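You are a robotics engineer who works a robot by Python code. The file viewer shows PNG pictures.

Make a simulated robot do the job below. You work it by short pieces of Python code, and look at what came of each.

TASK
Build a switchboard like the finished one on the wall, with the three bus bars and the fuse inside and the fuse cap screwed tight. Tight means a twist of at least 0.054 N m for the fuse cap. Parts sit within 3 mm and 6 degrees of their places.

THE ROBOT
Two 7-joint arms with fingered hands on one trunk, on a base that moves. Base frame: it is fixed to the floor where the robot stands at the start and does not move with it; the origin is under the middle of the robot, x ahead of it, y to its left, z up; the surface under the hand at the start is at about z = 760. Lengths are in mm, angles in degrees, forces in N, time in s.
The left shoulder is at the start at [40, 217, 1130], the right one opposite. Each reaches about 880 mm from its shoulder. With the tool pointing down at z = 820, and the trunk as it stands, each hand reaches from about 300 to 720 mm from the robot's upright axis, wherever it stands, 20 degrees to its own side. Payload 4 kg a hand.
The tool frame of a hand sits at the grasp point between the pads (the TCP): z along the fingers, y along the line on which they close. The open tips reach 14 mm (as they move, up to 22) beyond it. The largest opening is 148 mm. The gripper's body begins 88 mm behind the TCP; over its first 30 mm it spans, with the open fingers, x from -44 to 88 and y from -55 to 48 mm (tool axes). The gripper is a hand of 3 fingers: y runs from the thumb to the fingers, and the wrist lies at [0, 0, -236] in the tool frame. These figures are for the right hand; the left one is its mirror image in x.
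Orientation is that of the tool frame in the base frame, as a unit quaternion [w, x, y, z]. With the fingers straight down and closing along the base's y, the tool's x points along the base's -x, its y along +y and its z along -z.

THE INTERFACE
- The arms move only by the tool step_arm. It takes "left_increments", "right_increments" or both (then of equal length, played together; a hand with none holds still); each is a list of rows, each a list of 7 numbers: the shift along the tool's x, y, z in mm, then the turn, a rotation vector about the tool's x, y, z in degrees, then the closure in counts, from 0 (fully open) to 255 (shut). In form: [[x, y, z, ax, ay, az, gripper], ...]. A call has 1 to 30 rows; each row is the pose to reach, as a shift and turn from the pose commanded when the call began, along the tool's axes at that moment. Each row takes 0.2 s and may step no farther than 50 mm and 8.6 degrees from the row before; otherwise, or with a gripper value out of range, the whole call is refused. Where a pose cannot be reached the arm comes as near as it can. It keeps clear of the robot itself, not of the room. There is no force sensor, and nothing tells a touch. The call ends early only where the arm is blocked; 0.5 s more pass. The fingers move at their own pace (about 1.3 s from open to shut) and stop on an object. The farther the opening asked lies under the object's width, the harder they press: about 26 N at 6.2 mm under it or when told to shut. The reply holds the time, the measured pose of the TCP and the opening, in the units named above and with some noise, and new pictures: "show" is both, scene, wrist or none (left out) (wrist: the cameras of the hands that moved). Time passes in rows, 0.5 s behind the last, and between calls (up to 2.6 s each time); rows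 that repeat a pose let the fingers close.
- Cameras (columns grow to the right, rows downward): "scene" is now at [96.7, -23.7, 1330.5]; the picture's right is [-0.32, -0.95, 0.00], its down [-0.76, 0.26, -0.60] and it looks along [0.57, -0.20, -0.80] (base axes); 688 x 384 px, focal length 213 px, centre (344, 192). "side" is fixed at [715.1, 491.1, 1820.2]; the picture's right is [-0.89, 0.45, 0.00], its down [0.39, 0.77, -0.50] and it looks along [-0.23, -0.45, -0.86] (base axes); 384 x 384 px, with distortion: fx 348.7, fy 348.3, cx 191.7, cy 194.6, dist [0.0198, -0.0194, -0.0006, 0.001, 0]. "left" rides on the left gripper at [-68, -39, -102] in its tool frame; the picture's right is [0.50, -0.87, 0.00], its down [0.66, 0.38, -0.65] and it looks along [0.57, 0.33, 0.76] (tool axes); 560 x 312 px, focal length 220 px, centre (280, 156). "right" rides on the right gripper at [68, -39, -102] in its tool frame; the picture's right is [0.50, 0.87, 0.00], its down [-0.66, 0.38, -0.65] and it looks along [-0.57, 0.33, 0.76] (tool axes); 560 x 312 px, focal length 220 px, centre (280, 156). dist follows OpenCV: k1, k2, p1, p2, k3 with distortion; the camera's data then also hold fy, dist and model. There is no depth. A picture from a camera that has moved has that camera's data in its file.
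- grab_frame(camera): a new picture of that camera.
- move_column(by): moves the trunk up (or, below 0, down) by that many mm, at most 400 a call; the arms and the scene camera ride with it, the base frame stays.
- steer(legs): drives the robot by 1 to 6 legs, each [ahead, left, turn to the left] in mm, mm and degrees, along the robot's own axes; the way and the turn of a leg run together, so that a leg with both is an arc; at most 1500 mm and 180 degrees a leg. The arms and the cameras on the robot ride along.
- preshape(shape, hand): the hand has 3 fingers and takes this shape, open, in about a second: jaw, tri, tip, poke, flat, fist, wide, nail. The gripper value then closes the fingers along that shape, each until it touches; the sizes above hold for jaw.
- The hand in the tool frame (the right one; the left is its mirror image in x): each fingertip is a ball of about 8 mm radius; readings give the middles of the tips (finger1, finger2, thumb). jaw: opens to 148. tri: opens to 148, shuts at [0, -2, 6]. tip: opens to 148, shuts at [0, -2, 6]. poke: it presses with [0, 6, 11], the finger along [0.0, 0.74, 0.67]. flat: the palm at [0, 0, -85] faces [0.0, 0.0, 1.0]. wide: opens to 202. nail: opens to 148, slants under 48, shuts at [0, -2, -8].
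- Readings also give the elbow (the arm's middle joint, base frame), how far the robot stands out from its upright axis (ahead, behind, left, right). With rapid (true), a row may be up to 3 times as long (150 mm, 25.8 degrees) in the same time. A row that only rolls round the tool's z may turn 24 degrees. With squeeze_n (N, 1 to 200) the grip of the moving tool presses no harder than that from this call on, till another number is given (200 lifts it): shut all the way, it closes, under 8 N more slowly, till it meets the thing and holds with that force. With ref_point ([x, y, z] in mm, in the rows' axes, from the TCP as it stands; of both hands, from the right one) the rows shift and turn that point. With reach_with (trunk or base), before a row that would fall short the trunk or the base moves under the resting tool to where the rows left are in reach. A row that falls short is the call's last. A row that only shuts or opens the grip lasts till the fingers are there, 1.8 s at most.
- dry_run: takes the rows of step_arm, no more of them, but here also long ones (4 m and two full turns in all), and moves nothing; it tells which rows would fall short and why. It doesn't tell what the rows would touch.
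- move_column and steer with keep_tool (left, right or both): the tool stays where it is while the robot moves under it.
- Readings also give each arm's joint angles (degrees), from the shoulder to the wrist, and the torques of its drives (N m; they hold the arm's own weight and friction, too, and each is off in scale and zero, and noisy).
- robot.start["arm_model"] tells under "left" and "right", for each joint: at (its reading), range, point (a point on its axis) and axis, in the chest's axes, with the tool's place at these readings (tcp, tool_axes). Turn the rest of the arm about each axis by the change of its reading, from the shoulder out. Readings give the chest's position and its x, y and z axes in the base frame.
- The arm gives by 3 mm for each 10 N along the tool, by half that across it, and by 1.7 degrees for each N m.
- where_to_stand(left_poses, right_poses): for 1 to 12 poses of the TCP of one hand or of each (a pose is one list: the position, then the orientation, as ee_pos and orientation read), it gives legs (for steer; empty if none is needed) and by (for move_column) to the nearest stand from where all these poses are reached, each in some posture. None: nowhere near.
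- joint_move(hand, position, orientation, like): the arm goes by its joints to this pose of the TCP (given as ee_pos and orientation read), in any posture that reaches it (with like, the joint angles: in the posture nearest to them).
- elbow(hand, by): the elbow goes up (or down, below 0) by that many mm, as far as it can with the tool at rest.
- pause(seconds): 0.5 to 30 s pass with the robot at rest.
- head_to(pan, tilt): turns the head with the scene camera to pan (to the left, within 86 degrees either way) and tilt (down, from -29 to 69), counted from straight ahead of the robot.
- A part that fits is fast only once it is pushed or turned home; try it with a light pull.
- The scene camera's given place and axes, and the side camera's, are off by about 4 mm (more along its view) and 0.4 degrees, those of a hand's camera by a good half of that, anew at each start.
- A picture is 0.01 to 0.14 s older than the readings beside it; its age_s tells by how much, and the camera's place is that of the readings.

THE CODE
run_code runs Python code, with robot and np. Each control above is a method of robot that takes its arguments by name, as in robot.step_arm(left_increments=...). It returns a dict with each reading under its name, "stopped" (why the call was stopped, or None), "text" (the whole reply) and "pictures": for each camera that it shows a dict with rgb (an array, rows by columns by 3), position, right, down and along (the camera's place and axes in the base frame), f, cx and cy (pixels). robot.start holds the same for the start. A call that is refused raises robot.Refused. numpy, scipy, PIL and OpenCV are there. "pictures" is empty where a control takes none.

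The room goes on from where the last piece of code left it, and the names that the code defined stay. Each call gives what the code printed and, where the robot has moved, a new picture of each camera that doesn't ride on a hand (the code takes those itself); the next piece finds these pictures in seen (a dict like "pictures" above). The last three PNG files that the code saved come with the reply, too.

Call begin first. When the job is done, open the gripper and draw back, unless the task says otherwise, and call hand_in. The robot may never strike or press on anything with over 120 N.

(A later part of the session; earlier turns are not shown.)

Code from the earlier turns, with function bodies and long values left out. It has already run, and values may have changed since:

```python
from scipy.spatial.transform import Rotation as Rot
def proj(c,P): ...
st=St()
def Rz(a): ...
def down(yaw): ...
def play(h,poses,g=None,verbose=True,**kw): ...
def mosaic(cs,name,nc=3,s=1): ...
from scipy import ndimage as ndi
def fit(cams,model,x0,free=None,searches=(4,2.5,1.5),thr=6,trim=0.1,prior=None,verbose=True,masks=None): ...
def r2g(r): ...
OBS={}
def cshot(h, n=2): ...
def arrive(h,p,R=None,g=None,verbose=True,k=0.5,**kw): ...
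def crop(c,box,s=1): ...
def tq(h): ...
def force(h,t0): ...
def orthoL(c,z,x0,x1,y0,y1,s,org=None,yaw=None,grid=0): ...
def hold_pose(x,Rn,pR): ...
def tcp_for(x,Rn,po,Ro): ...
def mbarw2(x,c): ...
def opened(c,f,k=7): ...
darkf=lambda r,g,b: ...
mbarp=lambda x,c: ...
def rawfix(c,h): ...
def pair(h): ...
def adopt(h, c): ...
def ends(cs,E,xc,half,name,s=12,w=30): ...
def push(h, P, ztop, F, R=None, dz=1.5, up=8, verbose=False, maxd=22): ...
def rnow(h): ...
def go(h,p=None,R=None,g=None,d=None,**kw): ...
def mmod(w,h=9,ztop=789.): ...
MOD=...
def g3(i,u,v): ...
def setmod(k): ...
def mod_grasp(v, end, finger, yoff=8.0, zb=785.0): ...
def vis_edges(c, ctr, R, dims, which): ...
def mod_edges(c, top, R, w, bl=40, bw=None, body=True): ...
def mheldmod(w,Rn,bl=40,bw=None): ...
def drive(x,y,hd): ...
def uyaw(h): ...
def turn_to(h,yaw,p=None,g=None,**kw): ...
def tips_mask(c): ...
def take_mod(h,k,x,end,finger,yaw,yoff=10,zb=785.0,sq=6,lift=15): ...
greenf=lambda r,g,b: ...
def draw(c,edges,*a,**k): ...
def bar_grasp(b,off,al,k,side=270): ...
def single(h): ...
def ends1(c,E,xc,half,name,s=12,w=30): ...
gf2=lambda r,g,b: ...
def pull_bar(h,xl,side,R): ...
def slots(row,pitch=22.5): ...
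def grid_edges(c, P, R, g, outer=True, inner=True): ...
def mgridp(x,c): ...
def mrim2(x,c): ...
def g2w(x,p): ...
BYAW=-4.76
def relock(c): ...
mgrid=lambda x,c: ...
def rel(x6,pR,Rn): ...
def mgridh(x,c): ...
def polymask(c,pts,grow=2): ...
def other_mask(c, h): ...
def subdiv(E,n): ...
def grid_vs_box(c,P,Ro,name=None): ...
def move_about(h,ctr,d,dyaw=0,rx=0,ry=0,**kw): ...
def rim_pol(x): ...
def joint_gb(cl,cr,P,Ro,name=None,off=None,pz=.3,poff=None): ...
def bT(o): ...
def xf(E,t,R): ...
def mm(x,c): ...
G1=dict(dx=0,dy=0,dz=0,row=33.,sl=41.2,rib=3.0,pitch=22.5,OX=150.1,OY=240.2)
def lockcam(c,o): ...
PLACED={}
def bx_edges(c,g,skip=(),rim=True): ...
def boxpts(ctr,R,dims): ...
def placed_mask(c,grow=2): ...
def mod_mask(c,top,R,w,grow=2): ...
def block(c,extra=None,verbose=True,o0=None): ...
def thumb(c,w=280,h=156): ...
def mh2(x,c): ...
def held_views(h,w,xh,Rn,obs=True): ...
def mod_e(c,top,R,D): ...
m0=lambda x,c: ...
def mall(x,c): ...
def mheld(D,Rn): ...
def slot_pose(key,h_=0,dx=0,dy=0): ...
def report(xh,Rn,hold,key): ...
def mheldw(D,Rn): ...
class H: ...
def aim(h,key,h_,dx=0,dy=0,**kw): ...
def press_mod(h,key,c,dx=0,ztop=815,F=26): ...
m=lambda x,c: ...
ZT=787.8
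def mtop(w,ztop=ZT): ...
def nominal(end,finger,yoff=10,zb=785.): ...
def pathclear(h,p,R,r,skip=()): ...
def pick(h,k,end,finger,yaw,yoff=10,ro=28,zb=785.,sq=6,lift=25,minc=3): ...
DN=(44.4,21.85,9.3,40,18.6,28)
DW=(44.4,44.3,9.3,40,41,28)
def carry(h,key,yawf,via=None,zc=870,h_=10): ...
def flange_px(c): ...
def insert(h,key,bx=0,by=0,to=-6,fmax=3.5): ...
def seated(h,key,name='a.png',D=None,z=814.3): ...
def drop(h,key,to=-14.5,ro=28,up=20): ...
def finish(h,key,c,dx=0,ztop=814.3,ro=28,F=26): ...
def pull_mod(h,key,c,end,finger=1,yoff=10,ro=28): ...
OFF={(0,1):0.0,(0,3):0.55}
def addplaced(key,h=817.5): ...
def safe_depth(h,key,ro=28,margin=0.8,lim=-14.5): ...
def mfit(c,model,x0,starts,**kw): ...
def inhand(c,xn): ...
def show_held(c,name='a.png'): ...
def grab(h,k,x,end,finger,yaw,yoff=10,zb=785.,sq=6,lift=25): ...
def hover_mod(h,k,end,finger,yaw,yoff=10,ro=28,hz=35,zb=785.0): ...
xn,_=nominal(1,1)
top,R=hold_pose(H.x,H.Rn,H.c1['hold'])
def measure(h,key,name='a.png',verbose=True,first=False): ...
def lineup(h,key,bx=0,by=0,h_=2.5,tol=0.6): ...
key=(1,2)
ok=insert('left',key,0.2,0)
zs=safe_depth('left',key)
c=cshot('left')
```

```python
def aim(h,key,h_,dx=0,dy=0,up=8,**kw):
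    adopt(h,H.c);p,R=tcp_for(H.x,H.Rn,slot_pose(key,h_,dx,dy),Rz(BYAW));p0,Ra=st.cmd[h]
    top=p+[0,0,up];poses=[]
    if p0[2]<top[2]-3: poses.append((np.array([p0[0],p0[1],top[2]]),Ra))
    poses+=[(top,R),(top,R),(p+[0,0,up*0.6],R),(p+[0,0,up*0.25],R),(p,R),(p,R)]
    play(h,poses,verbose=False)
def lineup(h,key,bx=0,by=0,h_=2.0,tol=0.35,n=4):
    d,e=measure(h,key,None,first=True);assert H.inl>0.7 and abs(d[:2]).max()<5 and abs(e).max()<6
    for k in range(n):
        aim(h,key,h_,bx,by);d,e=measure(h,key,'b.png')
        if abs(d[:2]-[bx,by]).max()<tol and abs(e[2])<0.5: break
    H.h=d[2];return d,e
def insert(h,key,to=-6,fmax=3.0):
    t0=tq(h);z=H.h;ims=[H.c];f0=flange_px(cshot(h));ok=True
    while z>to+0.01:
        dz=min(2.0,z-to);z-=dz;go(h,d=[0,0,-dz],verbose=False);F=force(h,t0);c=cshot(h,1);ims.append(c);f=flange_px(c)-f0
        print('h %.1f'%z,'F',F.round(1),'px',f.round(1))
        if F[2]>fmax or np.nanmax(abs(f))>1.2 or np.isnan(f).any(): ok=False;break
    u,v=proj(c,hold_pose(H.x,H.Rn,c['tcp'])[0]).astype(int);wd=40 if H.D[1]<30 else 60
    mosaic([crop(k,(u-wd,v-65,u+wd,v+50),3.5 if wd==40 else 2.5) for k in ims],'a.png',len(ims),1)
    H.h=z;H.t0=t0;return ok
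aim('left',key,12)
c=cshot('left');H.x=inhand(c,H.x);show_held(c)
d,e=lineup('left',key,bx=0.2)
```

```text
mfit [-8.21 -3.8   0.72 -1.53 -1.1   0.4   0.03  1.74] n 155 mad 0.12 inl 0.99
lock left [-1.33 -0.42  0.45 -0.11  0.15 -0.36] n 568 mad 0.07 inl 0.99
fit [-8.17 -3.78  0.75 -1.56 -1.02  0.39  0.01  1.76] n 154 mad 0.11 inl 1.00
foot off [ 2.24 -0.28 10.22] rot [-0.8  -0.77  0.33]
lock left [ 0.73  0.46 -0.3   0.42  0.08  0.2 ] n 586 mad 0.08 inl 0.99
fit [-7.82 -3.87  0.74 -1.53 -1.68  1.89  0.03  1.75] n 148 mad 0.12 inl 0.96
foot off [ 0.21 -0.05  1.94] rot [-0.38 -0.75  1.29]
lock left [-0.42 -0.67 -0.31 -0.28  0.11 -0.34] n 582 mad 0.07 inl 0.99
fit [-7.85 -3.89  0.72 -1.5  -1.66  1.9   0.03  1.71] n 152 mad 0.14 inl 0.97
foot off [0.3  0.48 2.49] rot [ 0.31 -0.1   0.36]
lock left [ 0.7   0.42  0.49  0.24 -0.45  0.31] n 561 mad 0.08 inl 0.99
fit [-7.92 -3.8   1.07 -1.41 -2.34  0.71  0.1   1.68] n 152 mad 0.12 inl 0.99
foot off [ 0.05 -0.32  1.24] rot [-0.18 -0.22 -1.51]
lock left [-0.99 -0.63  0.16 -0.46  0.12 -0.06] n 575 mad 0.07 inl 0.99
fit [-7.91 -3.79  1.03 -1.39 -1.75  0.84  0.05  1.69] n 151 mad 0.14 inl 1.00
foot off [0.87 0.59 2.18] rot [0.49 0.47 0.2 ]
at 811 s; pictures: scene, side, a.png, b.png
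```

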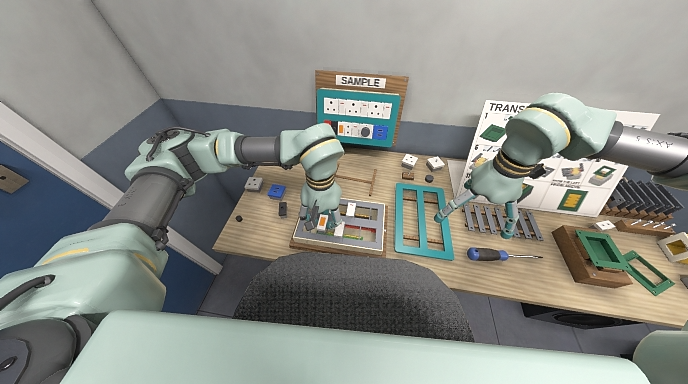

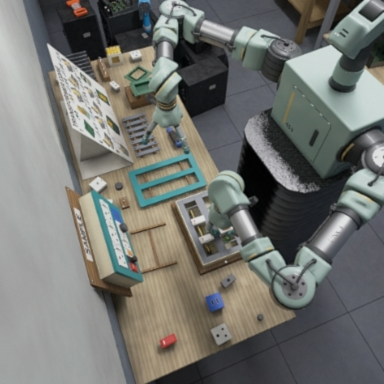

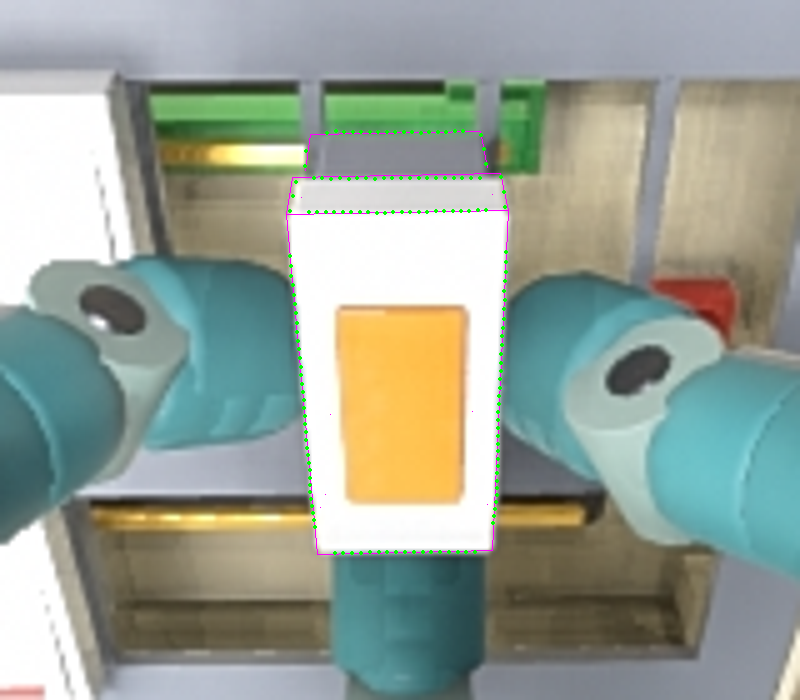

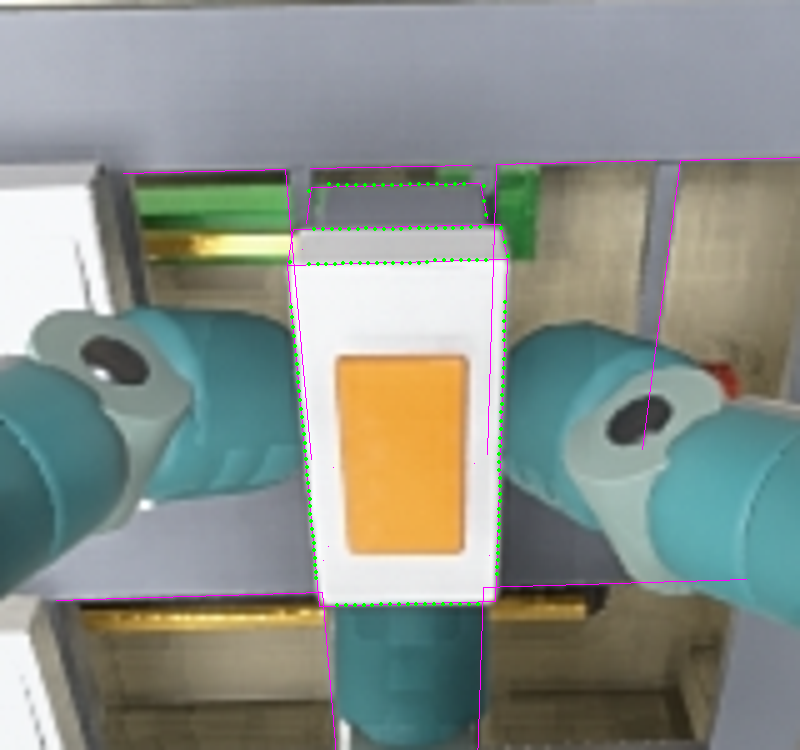

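```python
def where(h):
    V=held_views.__wrapped__(h) if False else None
    a=cshot(h,1);top,Rm=hold_pose(H.x,H.Rn,a['tcp']);a=block(a,mod_mask(a,top,Rm,H.D[1],3),verbose=False);H.c=a
    top,R=hold_pose(H.x,H.Rn,a['hold']);foot=top-R[:,2]*28;return Rz(-BYAW)@(foot-slot_pose(key,-28)),np.degrees(Rot.from_matrix(Rz(-BYAW)@R).as_rotvec())
go('left',d=[0,0,3],verbose=False)
d0,e0=where('left');print(d0,e0);cum=np.zeros(3)
for dd in ([-.5,0,0],[-.5,0,0],[-.5,0,0],[.5,0,0],[.5,0,0],[.5,0,0],[0,-.5,0],[0,-.5,0],[0,-.5,0],[0,.5,0],[0,.5,0],[0,.5,0],[0,0,-1],[0,0,-1]):
    go('left',d=Rz(BYAW)@dd,verbose=False);cum+=dd;d,e=where('left');print(cum,'->',d-d0,e-e0)
```

```text
[0.88 0.48 5.22] [0.56 0.43 0.21]
[-0.5  0.   0. ] -> [-1.09 -0.93  0.12] [0.03 0.01 0.02]
[-1.  0.  0.] -> [-0.99 -0.71 -0.07] [0.03 0.02 0.  ]
[-1.5  0.   0. ] -> [-2.02 -0.66 -0.27] [-0.01  0.02 -0.  ]
[-1.  0.  0.] -> [-2.14 -0.59 -0.32] [-0.02 -0.01  0.01]
[-0.5  0.   0. ] -> [-1.32 -0.32  0.42] [-0.02  0.02 -0.01]
[0. 0. 0.] -> [-0.27  0.01  0.31] [-0.01 -0.   -0.  ]
[ 0.  -0.5  0. ] -> [-0.06 -0.85  0.11] [-0.01 -0.01 -0.  ]
[ 0. -1.  0.] -> [-0.16 -0.87  0.15] [ 0.01 -0.01  0.02]
[ 0.  -1.5  0. ] -> [-0.08 -1.76 -0.04] [-0.02 -0.   -0.01]
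[ 0. -1.  0.] -> [-0.06 -1.81 -0.14] [0.01 0.02 0.01]
[ 0.  -0.5  0. ] -> [-0.43 -0.7   0.69] [ 0.02 -0.    0.01]
[0. 0. 0.] -> [-0.34 -0.71  0.3 ] [ 0.   -0.01  0.02]
[ 0.  0. -1.] -> [-0.64 -0.62 -0.85] [-0.01  0.02 -0.  ]
[ 0.  0. -2.] -> [-0.54 -0.49 -1.08] [-0.03  0.01  0.01]
at 819 s; pictures: scene, side
```

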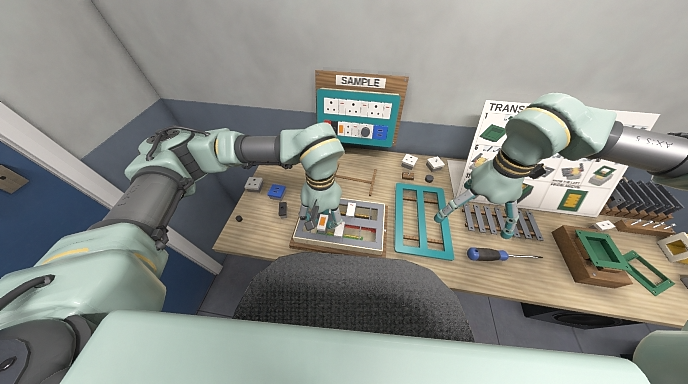

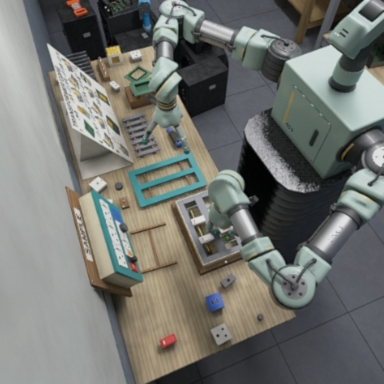

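```python
def hop(h,d=(0,0,0),up=6):
    p0,R=st.cmd[h];p=p0+np.asarray(d,float);play(h,[(p+[0,0,up],R),(p+[0,0,up],R),(p+[0,0,up/2],R),(p,R),(p,R)],verbose=False)
hop('left');d0,e0=where('left');print(d0,e0);cum=np.zeros(3)
for dd in ([0,0,0],[0,0,0],[-.3,0,0],[-.3,0,0],[.3,0,0],[0,-.3,0],[0,-.3,0],[0,.3,0],[.3,.3,0]):
    hop('left',Rz(BYAW)@dd);cum+=dd;d,e=where('left');print(cum,'->',d-d0,e-e0)
```

```text
[-0.12  0.41  4.03] [0.53 0.45 0.22]
[0. 0. 0.] -> [ 0.44 -0.14 -0.85] [-0.01  0.02 -0.01]
[0. 0. 0.] -> [ 0.11  0.18 -0.97] [-0.02  0.02 -0.  ]
[-0.3  0.   0. ] -> [ 0.12 -0.04 -0.85] [-0.05  0.01 -0.  ]
[-0.6  0.   0. ] -> [-0.07  0.02 -0.96] [-0.02  0.01 -0.01]
[-0.3  0.   0. ] -> [-0.12 -0.84 -0.72] [ 0.    0.03 -0.01]
[-0.3 -0.3  0. ] -> [-0.33 -0.51 -0.55] [-0.02  0.04 -0.01]
[-0.3 -0.6  0. ] -> [-0.55 -0.77 -1.24] [-0.03  0.01 -0.02]
[-0.3 -0.3  0. ] -> [-0.11 -0.21 -0.49] [-0.02 -0.   -0.01]
[0. 0. 0.] -> [ 0.82  0.08 -0.66] [-0.    0.   -0.01]
at 830 s; pictures: scene, side
```

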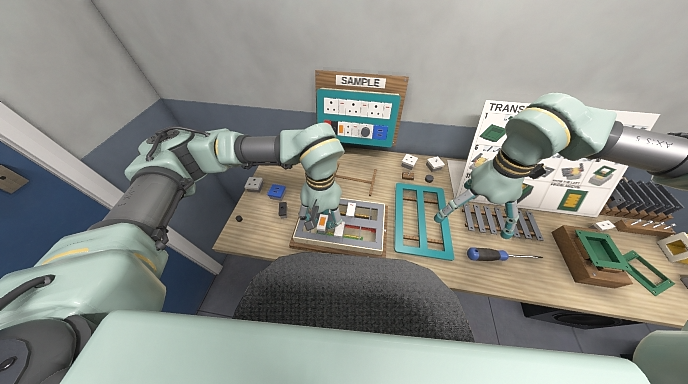

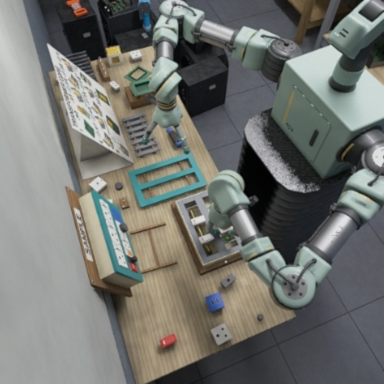

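```python
def where(h,key):
    a=cshot(h,1);top,Rm=hold_pose(H.x,H.Rn,a['tcp']);a=block(a,mod_mask(a,top,Rm,H.D[1],3),verbose=False);H.c=a
    top,R=hold_pose(H.x,H.Rn,a['hold']);foot=top-R[:,2]*28;return Rz(-BYAW)@(foot-slot_pose(key,-28)),np.degrees(Rot.from_matrix(Rz(-BYAW)@R).as_rotvec())
def trim(h,key,bx=0,by=0,h_=1.8,tol=0.3,n=4):
    for k in range(n+1):
        d,e=where(h,key);print('foot',d,'rot',e)
        err=np.array([bx,by,h_])-d
        if (abs(err[:2]).max()<tol and abs(err[2])<1.3) or k==n: break
        hop(h,Rz(BYAW)@(err*[0.7,0.7,0.9]),up=5)
    H.h=d[2];return d,e
def insert(h,key,to=-6,fmax=2.5,pxmax=0.9):
    t0=tq(h);z=H.h;ims=[H.c];f0=flange_px(cshot(h));ok=True;nw=0;pz=st.cmd[h][0][2]
    def state():
        F=force(h,t0);c=cshot(h,1);f=flange_px(c)-f0;return F,c,f,(F[2]>fmax or np.nanmax(abs(f))>pxmax or np.isnan(f).any())
    while z>to+0.01:
        dz=min(1.5 if z>-3.5 else 3,z-to);z-=dz;go(h,d=[0,0,-dz],verbose=False);F,c,f,bad=state();ims.append(c)
        print('h %.1f'%z,'F',F.round(1),'px',f.round(1))
        if bad:
            d,e=where(h,key);print(' caught at',d);p,R=st.cmd[h]
            for amp in(0.9,1.4):
                c0_=-np.clip(d[:2],-1,1)*0.7
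                pat=[Rz(BYAW)@np.r_[c0_+amp*np.array([np.cos(a),np.sin(a)]),0] for a in np.radians([0,135,270,45,180,315,90,225])]+[Rz(BYAW)@np.r_[c0_,0]]
                play(h,[(p+q,R) for q in pat],verbose=False);F,c,f,bad=state();ims.append(c);print(' wiggle',amp,'F',F.round(1),'px',f.round(1))
                if not bad: break
            if bad: ok=False;break
    u,v=proj(c,hold_pose(H.x,H.Rn,c['tcp'])[0]).astype(int);wd=40 if H.D[1]<30 else 60;ims=ims[-6:]
    mosaic([crop(k,(u-wd,v-65,u+wd,v+50),3.2 if wd==40 else 2.2) for k in ims],'a.png',len(ims),1)
    H.h=z;H.t0=t0;return ok
d,e=measure('left',key,'b.png')
trim('left',key,0.2,0)
ok=insert('left',key);zs=safe_depth('left',key);print(ok,zs)
```

```text
lock left [-0.77 -0.56 -0.07 -0.5   0.14 -0.07] n 586 mad 0.08 inl 0.99
fit [-7.85 -3.84  1.   -1.38 -0.63  1.13  0.11  1.68] n 151 mad 0.13 inl 0.98
foot off [0.13 0.59 3.47] rot [0.55 1.57 0.51]
foot [0.15 0.59 3.44] rot [0.55 1.57 0.51]
foot [ 0.09 -0.17  1.85] rot [0.53 1.56 0.53]
h 0.4 F [-0.  -0.  -0.2] px [-0.3  0.  -1.3 -0.4]
 caught at [-0.18 -0.04  0.51]
 wiggle 0.9 F [ 0.2  0.4 -0.4] px [-0.3  0.3 -1.4  0.1]
 wiggle 1.4 F [ 0.2  0.3 -0.2] px [ 0.3  0.3 -1.1  0.2]
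limited by (0.7, 'p01')
False -5.648801881509485
at 836 s; pictures: scene, side, b.png, a.png
```

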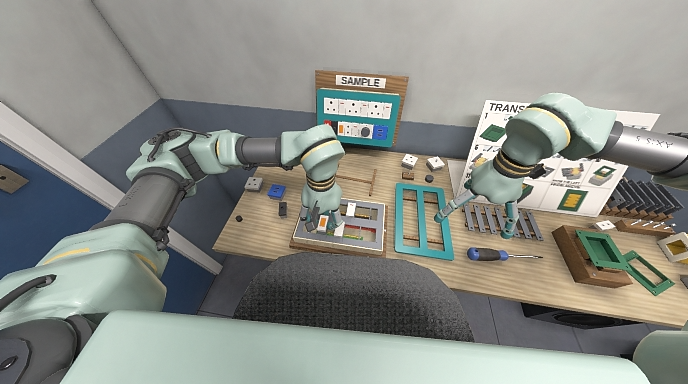

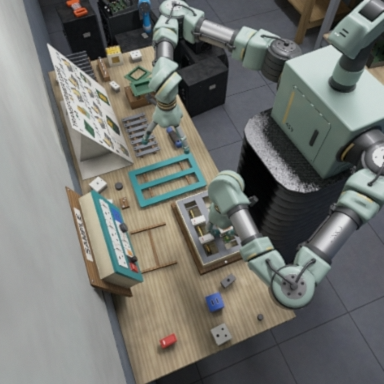

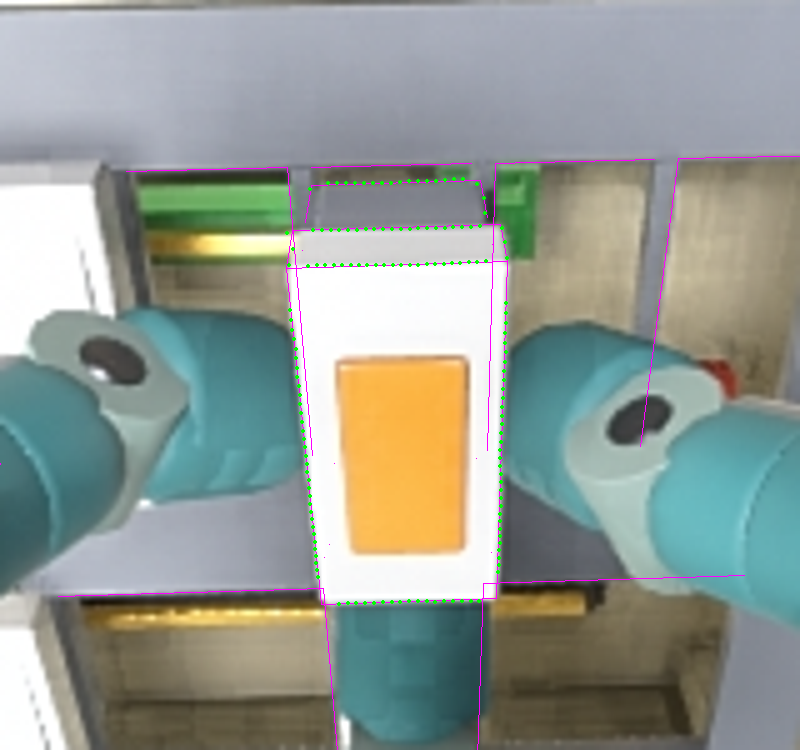

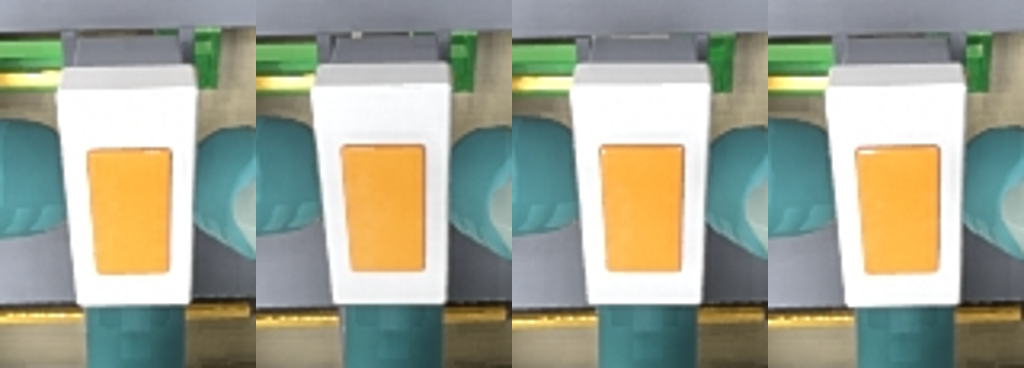

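```python
def insert(h,key,to=-6,fmax=2.3,pxmax=1.7):
    t0=tq(h);z=H.h;ims=[H.c];ok=True
    def state():
        F=force(h,t0);c=cshot(h,1);f=flange_px(c);return F,c,f,(F[2]>fmax or np.nanmax(abs(f))>pxmax or np.isnan(f).any())
    while z>to+0.01:
        dz=min(1.5 if z>-3.5 else 3,z-to);z-=dz;go(h,d=[0,0,-dz],verbose=False);F,c,f,bad=state();ims.append(c)
        print('h %.1f'%z,'F',F.round(1),'px',f.round(1))
        if bad:
            d,e=where(h,key);print(' caught at',d);p,R=st.cmd[h]
            for amp in(0.9,1.4):
                c0_=-np.clip(d[:2],-1,1)*0.7
                pat=[Rz(BYAW)@np.r_[c0_+amp*np.array([np.cos(a),np.sin(a)]),0] for a in np.radians([0,135,270,45,180,315,90,225])]+[Rz(BYAW)@np.r_[c0_,0]]
                play(h,[(p+q,R) for q in pat],verbose=False);F,c,f,bad=state();ims.append(c);print(' wiggle',amp,'F',F.round(1),'px',f.round(1))
                if not bad: break
            if bad: ok=False;break
    u,v=proj(c,hold_pose(H.x,H.Rn,c['tcp'])[0]).astype(int);wd=40 if H.D[1]<30 else 60;ims=ims[-6:]
    mosaic([crop(k,(u-wd,v-65,u+wd,v+50),3.2 if wd==40 else 2.2) for k in ims],'a.png',len(ims),1)
    H.h=z;H.t0=t0;return ok
d,e=where('left',key);print(d,e);H.h=d[2]
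ok=insert('left',key,to=-5.5);zs=safe_depth('left',key);print(ok,zs)
```

```text
[-0.42 -0.77  0.72] [0.5  1.55 0.5 ]
h -0.8 F [-0.3 -0.3  0.3] px [ 0.3  0.2 -1.1  0.2]
h -2.3 F [-0.1 -0.3  0.2] px [ 0.3  0.2 -1.1  0.2]
h -3.8 F [-0.1 -0.1  0.2] px [ 0.4 -0.  -0.5  0.2]
h -5.5 F [ 0.8 -0.2  0.6] px [ 0.6  0.  -0.6  0.2]
limited by (0.6, 'p01')
True -5.5
at 838 s; pictures: scene, side, a.png
```

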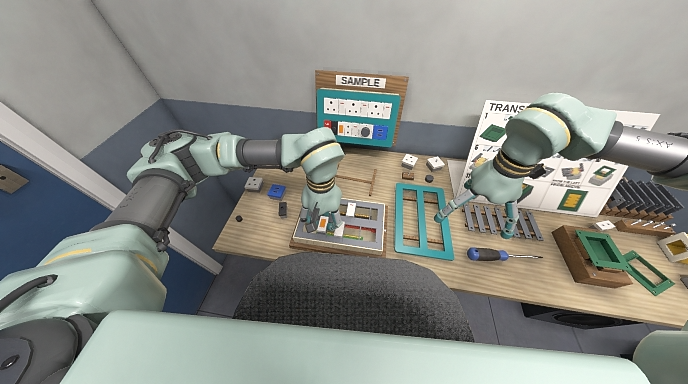

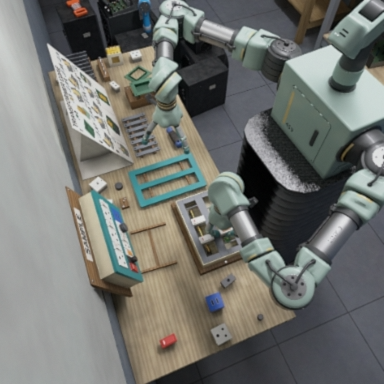

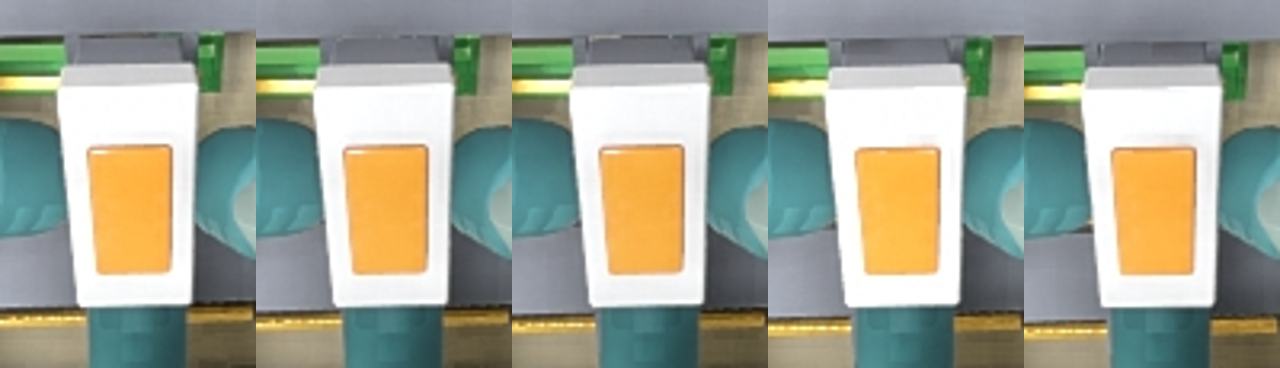

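```python
x,c=drop('left',key,to=-5.5)
```

```text
F [ 0.81 -0.23  0.61]
left grip 186.0810810810811 w 40.0 tips [[-24.4, 14.3, 6.0], [23.8, 14.4, 5.9], [0.3, -27.9, 5.4]]
lock left [-0.27  0.35  0.31 -0.47  0.17 -0.02] n 559 mad 0.09 inl 0.99
seated off [ 0.31  0.38 -0.47  0.04  0.17 -1.19] n 118 mad 0.15 inl 1.00
at 840 s; pictures: scene, side, a.png
```

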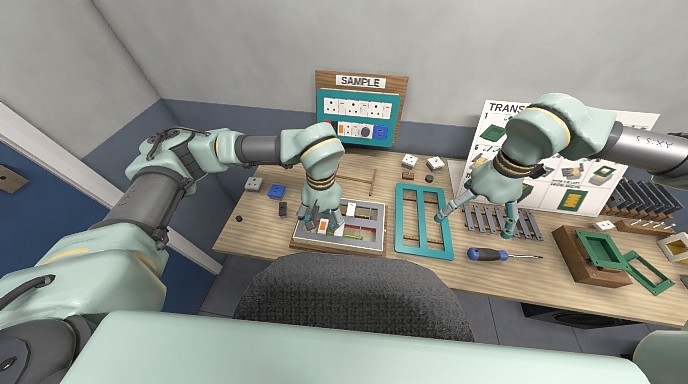

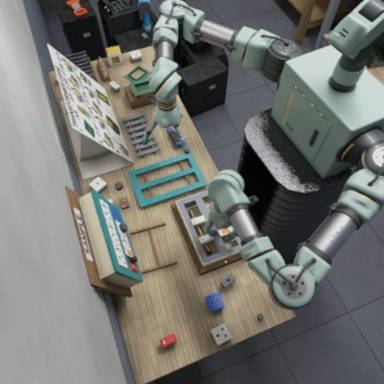

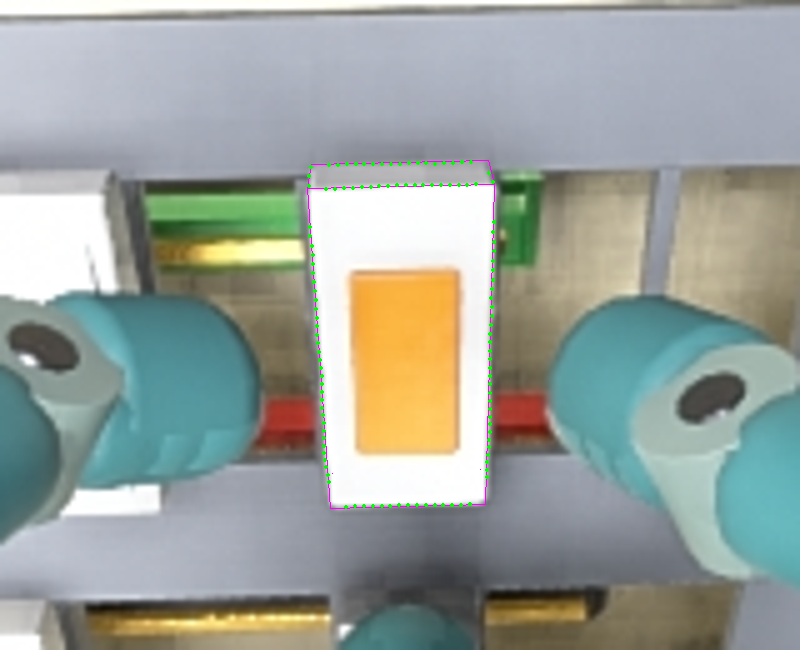

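```python
x=finish('left',key,c,0,815.8);addplaced(key,816);OFF[key]=x[1]
go('left',d=[0,0,25],verbose=False)
turn_to('left',209,[700,335,870],verbose=False)
pick('left','red',1,1,209,zb=785.3)
```

```text
push [-33.  45.] read z [833.5, 833.5, 833.4, 833.3, 833.2, 833.1, 833.1] F [2.0, 5.0, 10.0, 15.0, 20.0, 24.0, 27.0]
lock left [ 0.23 -0.68 -0.32  0.25 -0.06 -0.05] n 577 mad 0.07 inl 0.99
seated off [ 0.42  0.27 -0.53 -0.02 -0.52 -0.94] n 118 mad 0.19 inl 0.99
clearance (38.6, 'wall')
left t856 p [719.4 339.5 825.8] err [ 0.22  0.81 -0.5 ] aerr [0.   0.   0.26] yaw -150.7 w 40.6 q [83, 22, -85, 35, -129, 104, 100]
mfit [711.79 339.11  -0.5 ] n 104 mad 0.18 inl 0.86
left grip 255 w 24.6 tips [[-18.1, 11.5, 5.0], [17.6, 7.7, 4.7], [-0.3, -17.7, 5.9]]
[[-18.1, 11.5, 5.0], [15.5, 10.5, 4.6], [-0.3, -17.7, 5.9]]
mfit [-12.63  -5.65   7.2    5.73  -4.83   0.46   1.04   9.85] n 151 mad 0.20 inl 0.97
at 862 s; pictures: scene, side, c.png, b.png, a.png
```

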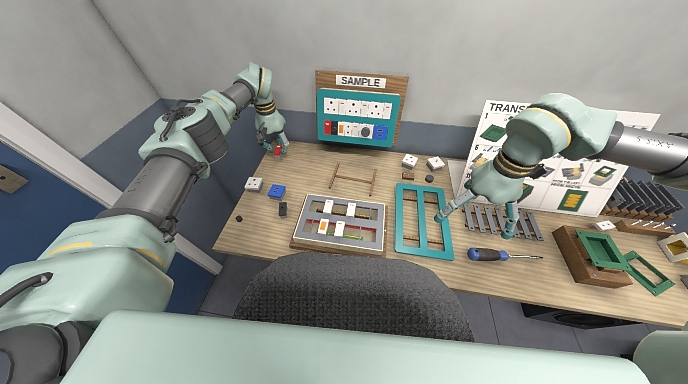

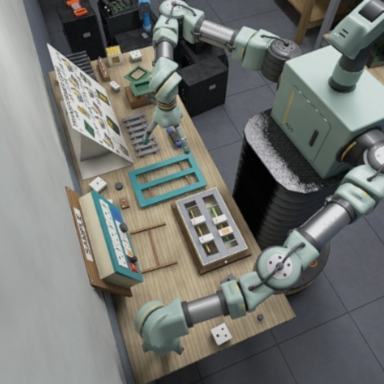

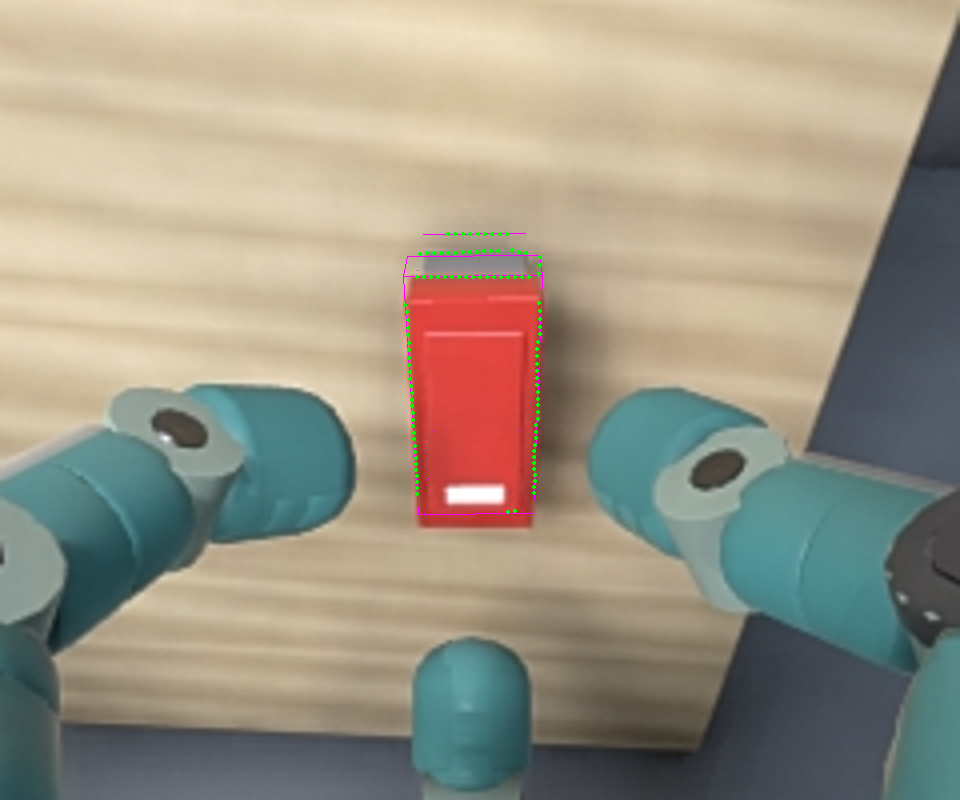

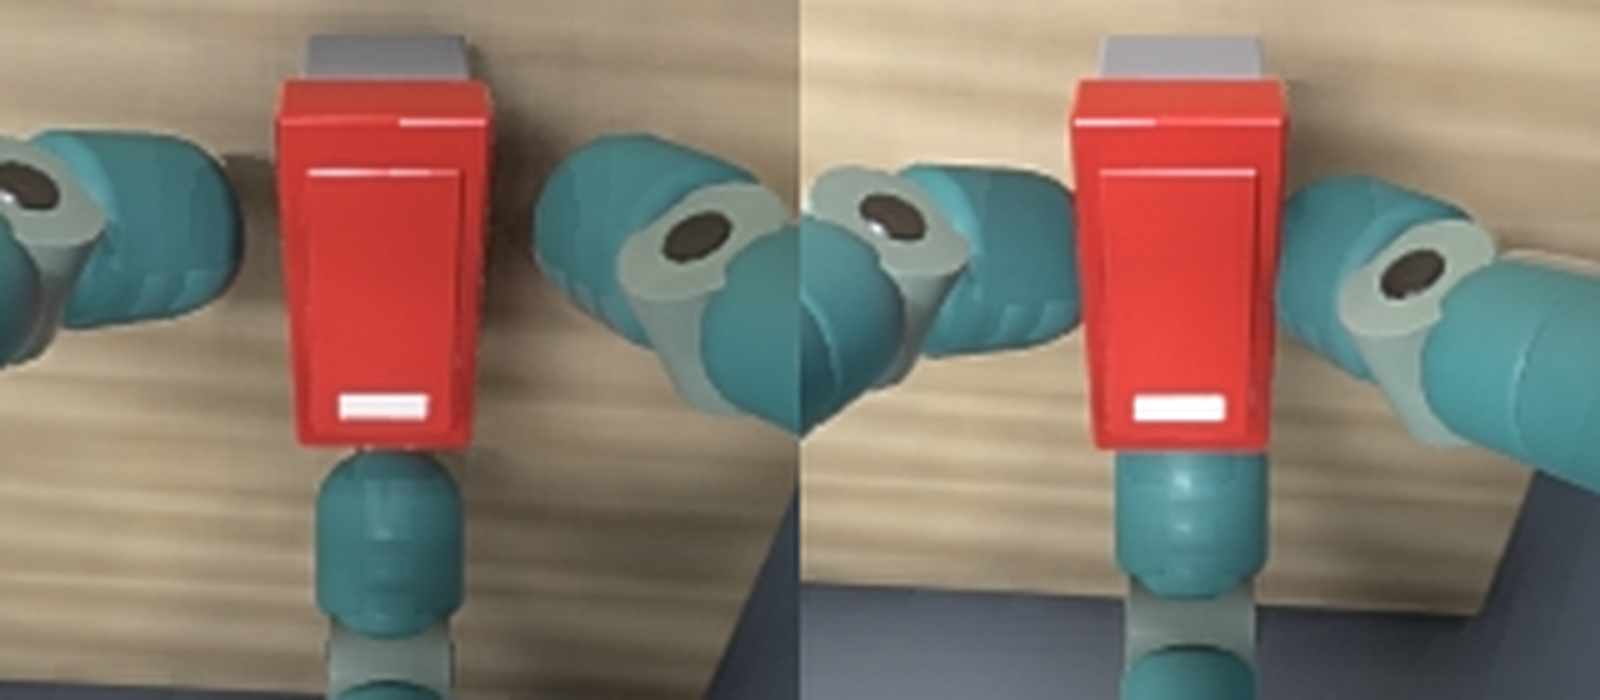

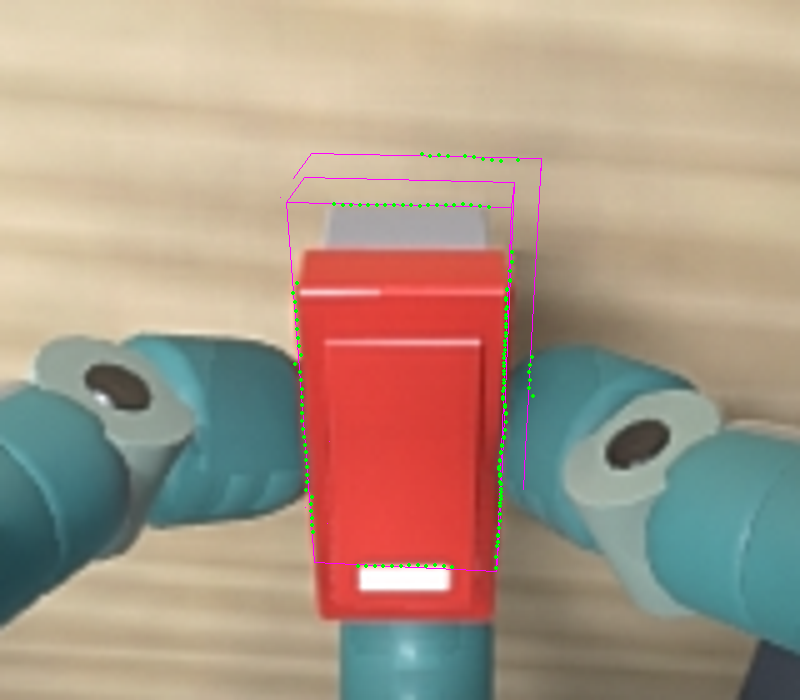

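```python
def escore(c,E,mask=None):
    a=c['rgb'].astype(float);tot=0;n=0
    for e in E:
        A,B=proj(c,e[0]),proj(c,e[1]);L=np.linalg.norm(B-A)
        if L<3 or L>1000: continue
        dv=(B-A)/L;nv=np.array([-dv[1],dv[0]]);Q=A+np.outer(np.linspace(.1,.9,int(L)),B-A)-0.5
        if mask is not None: Q=Q[~mask[np.clip(Q[:,1].astype(int),0,311),np.clip(Q[:,0].astype(int),0,559)]]
        if not len(Q): continue
        s=lambda P:np.stack([ndi.map_coordinates(a[...,k],[P[:,1],P[:,0]],order=1,mode='nearest') for k in range(3)],-1)
        g=np.linalg.norm(s(Q+nv)-s(Q-nv),axis=1)/1.732;tot+=np.sqrt(np.minimum(g,60)).sum();n+=len(g)
    return tot/max(n,1)
def mfit(c,model,x0,starts,pen=None,**kw):
    best=None;al=[]
    for s in starts:
        x=fit([c],model,np.array(x0)+s,verbose=False,**kw);mk=kw['masks'][0] if 'masks' in kw else c.get('mask');sc=escore(c,model(x,c),mk)-(pen(x) if pen else 0);al.append(round(sc,2))
        if best is None or sc>best[0]: best=(sc,x,fit.pts,fit.n,fit.mad,fit.inl)
    _,x,fit.pts,fit.n,fit.mad,fit.inl=best;print('mfit',x,'n',fit.n,'mad %.2f inl %.2f'%(fit.mad,fit.inl),np.array(al));return x
def inhand(c,xn):
    c['hold']=c['tcp'];ax=np.r_[H.Rn[:,0],np.zeros(5)]
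    return mfit(c,mheldw(H.D,H.Rn),np.r_[xn[:6],0,0],[a*ax for a in(-4,-2,0,2,4)],pen=lambda x:0.05*(x[6]**2+x[7]**2),searches=(3,2,1.5,1.2),thr=4,prior=[.1,.1,.5,.3,.05,.1,.5,.7],masks=[None])
def hover_mod(h,k,end,finger,yaw,yoff=10,ro=28,hz=35,zb=785.0):
    v=MOD[k];p,yw=mod_grasp(v,end,finger,yoff,zb);yw+=360*round((yaw-yw)/360)
    arrive(h,p+[0,0,hz],down(yw),g=r2g(ro))
    c=cshot(h);H.ch=c;D=DN if v[3]<30 else DW;m=lambda x,c:mod_e(c,np.array([x[0],x[1],ZT]),Rz(x[2]),D);a=np.r_[Rz(v[2])[:2,0],0]
    x=mfit(c,m,v[:3],[a*s for s in(-6,-3,0,3,6)],searches=(3.5,2,1.5),thr=4)
    draw(c,m(x,c),4,box=(160,0,400,200),pts=fit.pts[0]).save('c.png')
    ok=np.abs(x-v[:3]).max()<6 and fit.inl>0.7 and fit.n>50
    return x,ok,yw
xn,_=nominal(1,1,zb=785.3);inhand(H.c0,xn);H.x=inhand(H.c1,xn);show_held(H.c1)
```

```text
mfit [-6.96 -3.26  2.    0.85  1.44 -0.11 -0.18 -0.19] n 152 mad 0.18 inl 0.97 [4.36 4.92 5.19 5.95 5.95]
mfit [-6.99 -2.75  1.95  0.63  1.27 -0.01 -0.01 -0.83] n 152 mad 0.15 inl 0.85 [-0.32  5.41  5.3   6.52  6.52]
at 862 s; pictures: a.png
```

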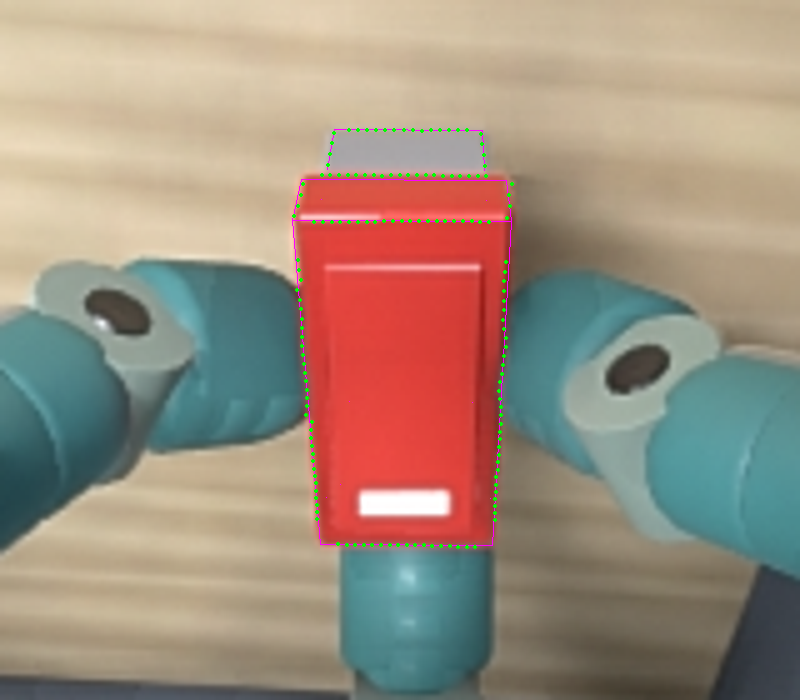

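```python
def lineup(h,key,bx=0,by=0):
    d,e=measure(h,key,None,first=True);assert H.inl>0.65 and abs(d[:2]).max()<5 and abs(e).max()<6
    aim(h,key,3.5,bx,by);d,e=measure(h,key,'b.png')
    if abs(e[2])>0.8 or abs(e[:2]).max()>2: aim(h,key,3.5,bx,by);d,e=measure(h,key,'b.png')
    return trim(h,key,bx,by)
key=(1,0)
carry('left',key,205)
d,e=lineup('left',key,0.2,0.1)
ok=insert('left',key);zs=safe_depth('left',key);print(ok,zs)
```

```text
left t867 p [429.3 176.5 844.5] err [ 0.07 -0.8  -0.61] aerr [0.06 0.01 0.41] yaw -154.4 w 24.0 q [76, 36, -81, 128, -141, 119, 165]
lock left [-1.57  0.54  0.84 -0.13  0.02 -0.32] n 490 mad 0.08 inl 0.99
fit [-7.8  -3.62  1.94  0.53 -2.47 -0.76 -0.16 -0.52] n 137 mad 0.09 inl 0.96
foot off [ 1.75 -0.45  9.39] rot [ 0.05 -3.76 -0.41]
lock left [ 0.38  0.69 -0.4  -0.01  0.15  0.42] n 478 mad 0.08 inl 1.00
fit [-7.54 -3.22  1.91  0.54 -1.33 -0.15 -0.13 -0.52] n 135 mad 0.12 inl 0.96
foot off [ 0.34 -0.55  3.86] rot [0.04 0.99 0.19]
foot [ 0.33 -0.55  3.85] rot [0.03 0.97 0.19]
foot [-0.02  0.45  1.79] rot [0.02 0.94 0.18]
foot [ 0.65 -0.39  2.26] rot [0.04 0.95 0.15]
foot [-0.42  0.48  1.55] rot [0.08 0.94 0.19]
foot [0.3  0.09 1.75] rot [-0.01  0.96  0.16]
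h 0.2 F [ 0.3 -0.  -0.8] px [-0.   0.  -1.2 -0.1]
h -1.3 F [-0.  -0.2  0.2] px [-0.   0.1 -1.1 -0.1]
h -2.8 F [ 0.7 -0.1  0.4] px [-0.  -0.2  2.5 -0.1]
 caught at [ 0.35  0.36 -2.59]
 wiggle 0.9 F [ 1.1  0.3 -0.6] px [ 0.1  0.1  0.3 -0.1]
h -4.3 F [0.6 1.2 0.9] px [0.2 0.1 0.6 0. ]
h -6.0 F [0.8 0.3 0.3] px [ 0.2  0.1  0.5 -0. ]
limited by (0.3, 'boxtop')
True -13.0
at 878 s; pictures: scene, side, b.png, a.png
```

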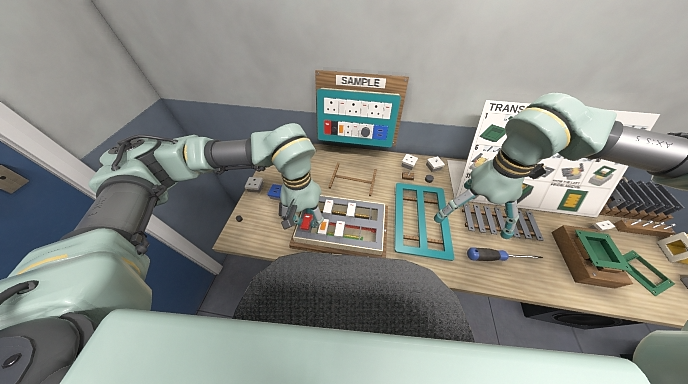

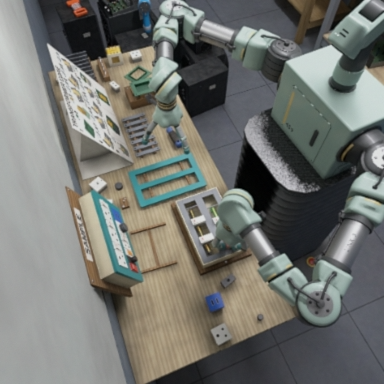

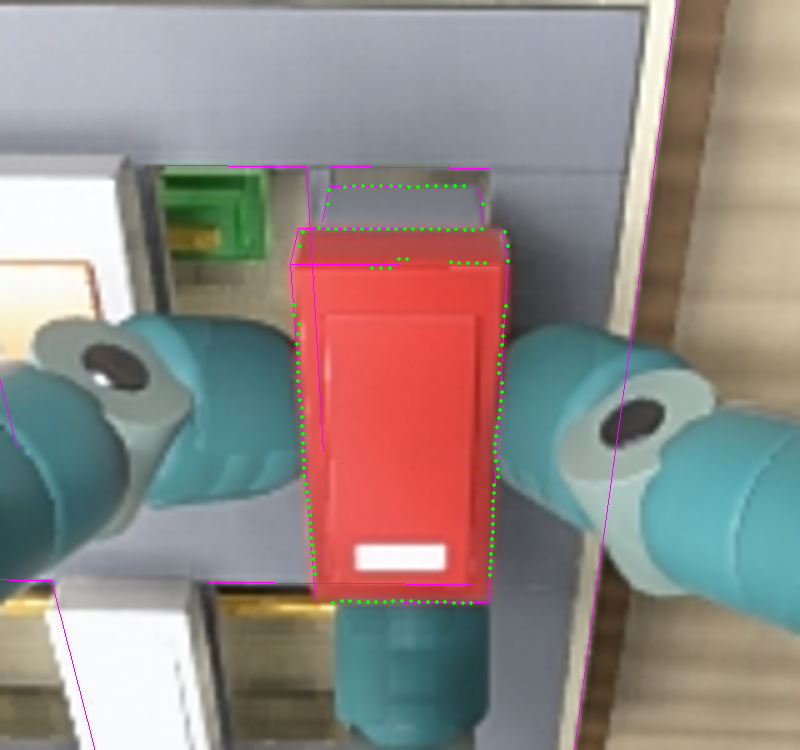

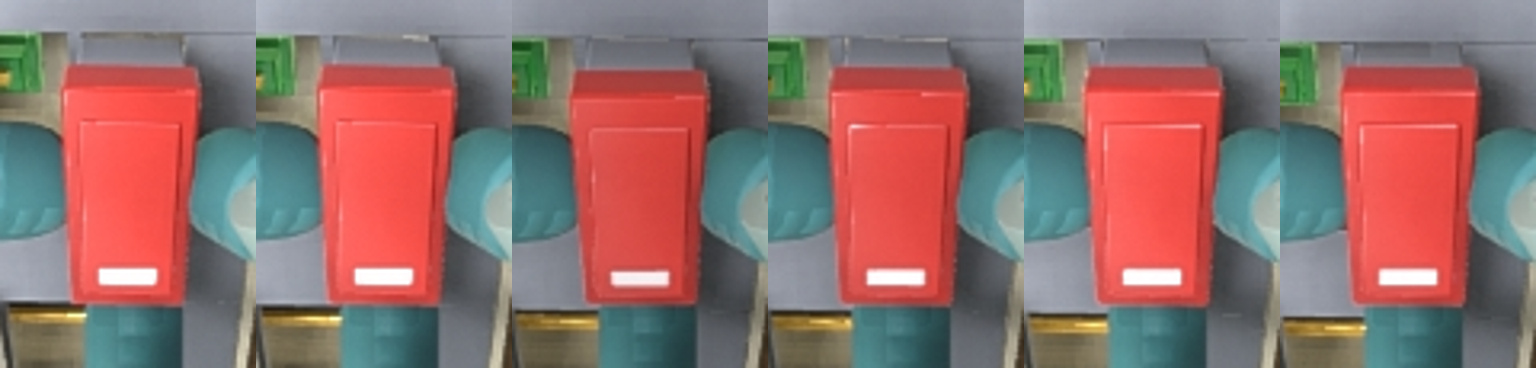

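```python
def trim(h,key,bx=0,by=0,h_=1.8,tol=0.35,n=3):
    for k in range(n+1):
        d,e=where(h,key);print('foot',d,'rot',e)
        err=np.array([bx,by,h_])-d
        if (abs(err[:2]).max()<tol and err[2]<1.3) or k==n: break
        hop(h,Rz(BYAW)@(err*[0.45,0.45,0.9]),up=5)
    H.h=d[2];return d,e
print(where('left',key))
go('left',d=Rz(BYAW)@[0,0.3,-2],verbose=False);H.h-=2
x,c=drop('left',key,to=-13)
```

```text
(array([ 0.14,  0.04, -5.43]), array([0.06, 0.94, 0.2 ]))
F [ 0.4  -0.07  0.37]
left grip 186.0810810810811 w 40.3 tips [[-24.4, 13.6, 5.8], [24.7, 14.4, 4.8], [0.3, -27.0, 6.1]]
lock left [ 0.79 -0.05 -0.22 -0.02  0.26  0.41] n 455 mad 0.10 inl 0.98
seated off [ 0.3   0.02 -1.64  0.23  0.38 -0.48] n 106 mad 0.08 inl 0.97
at 881 s; pictures: scene, side, a.png
```

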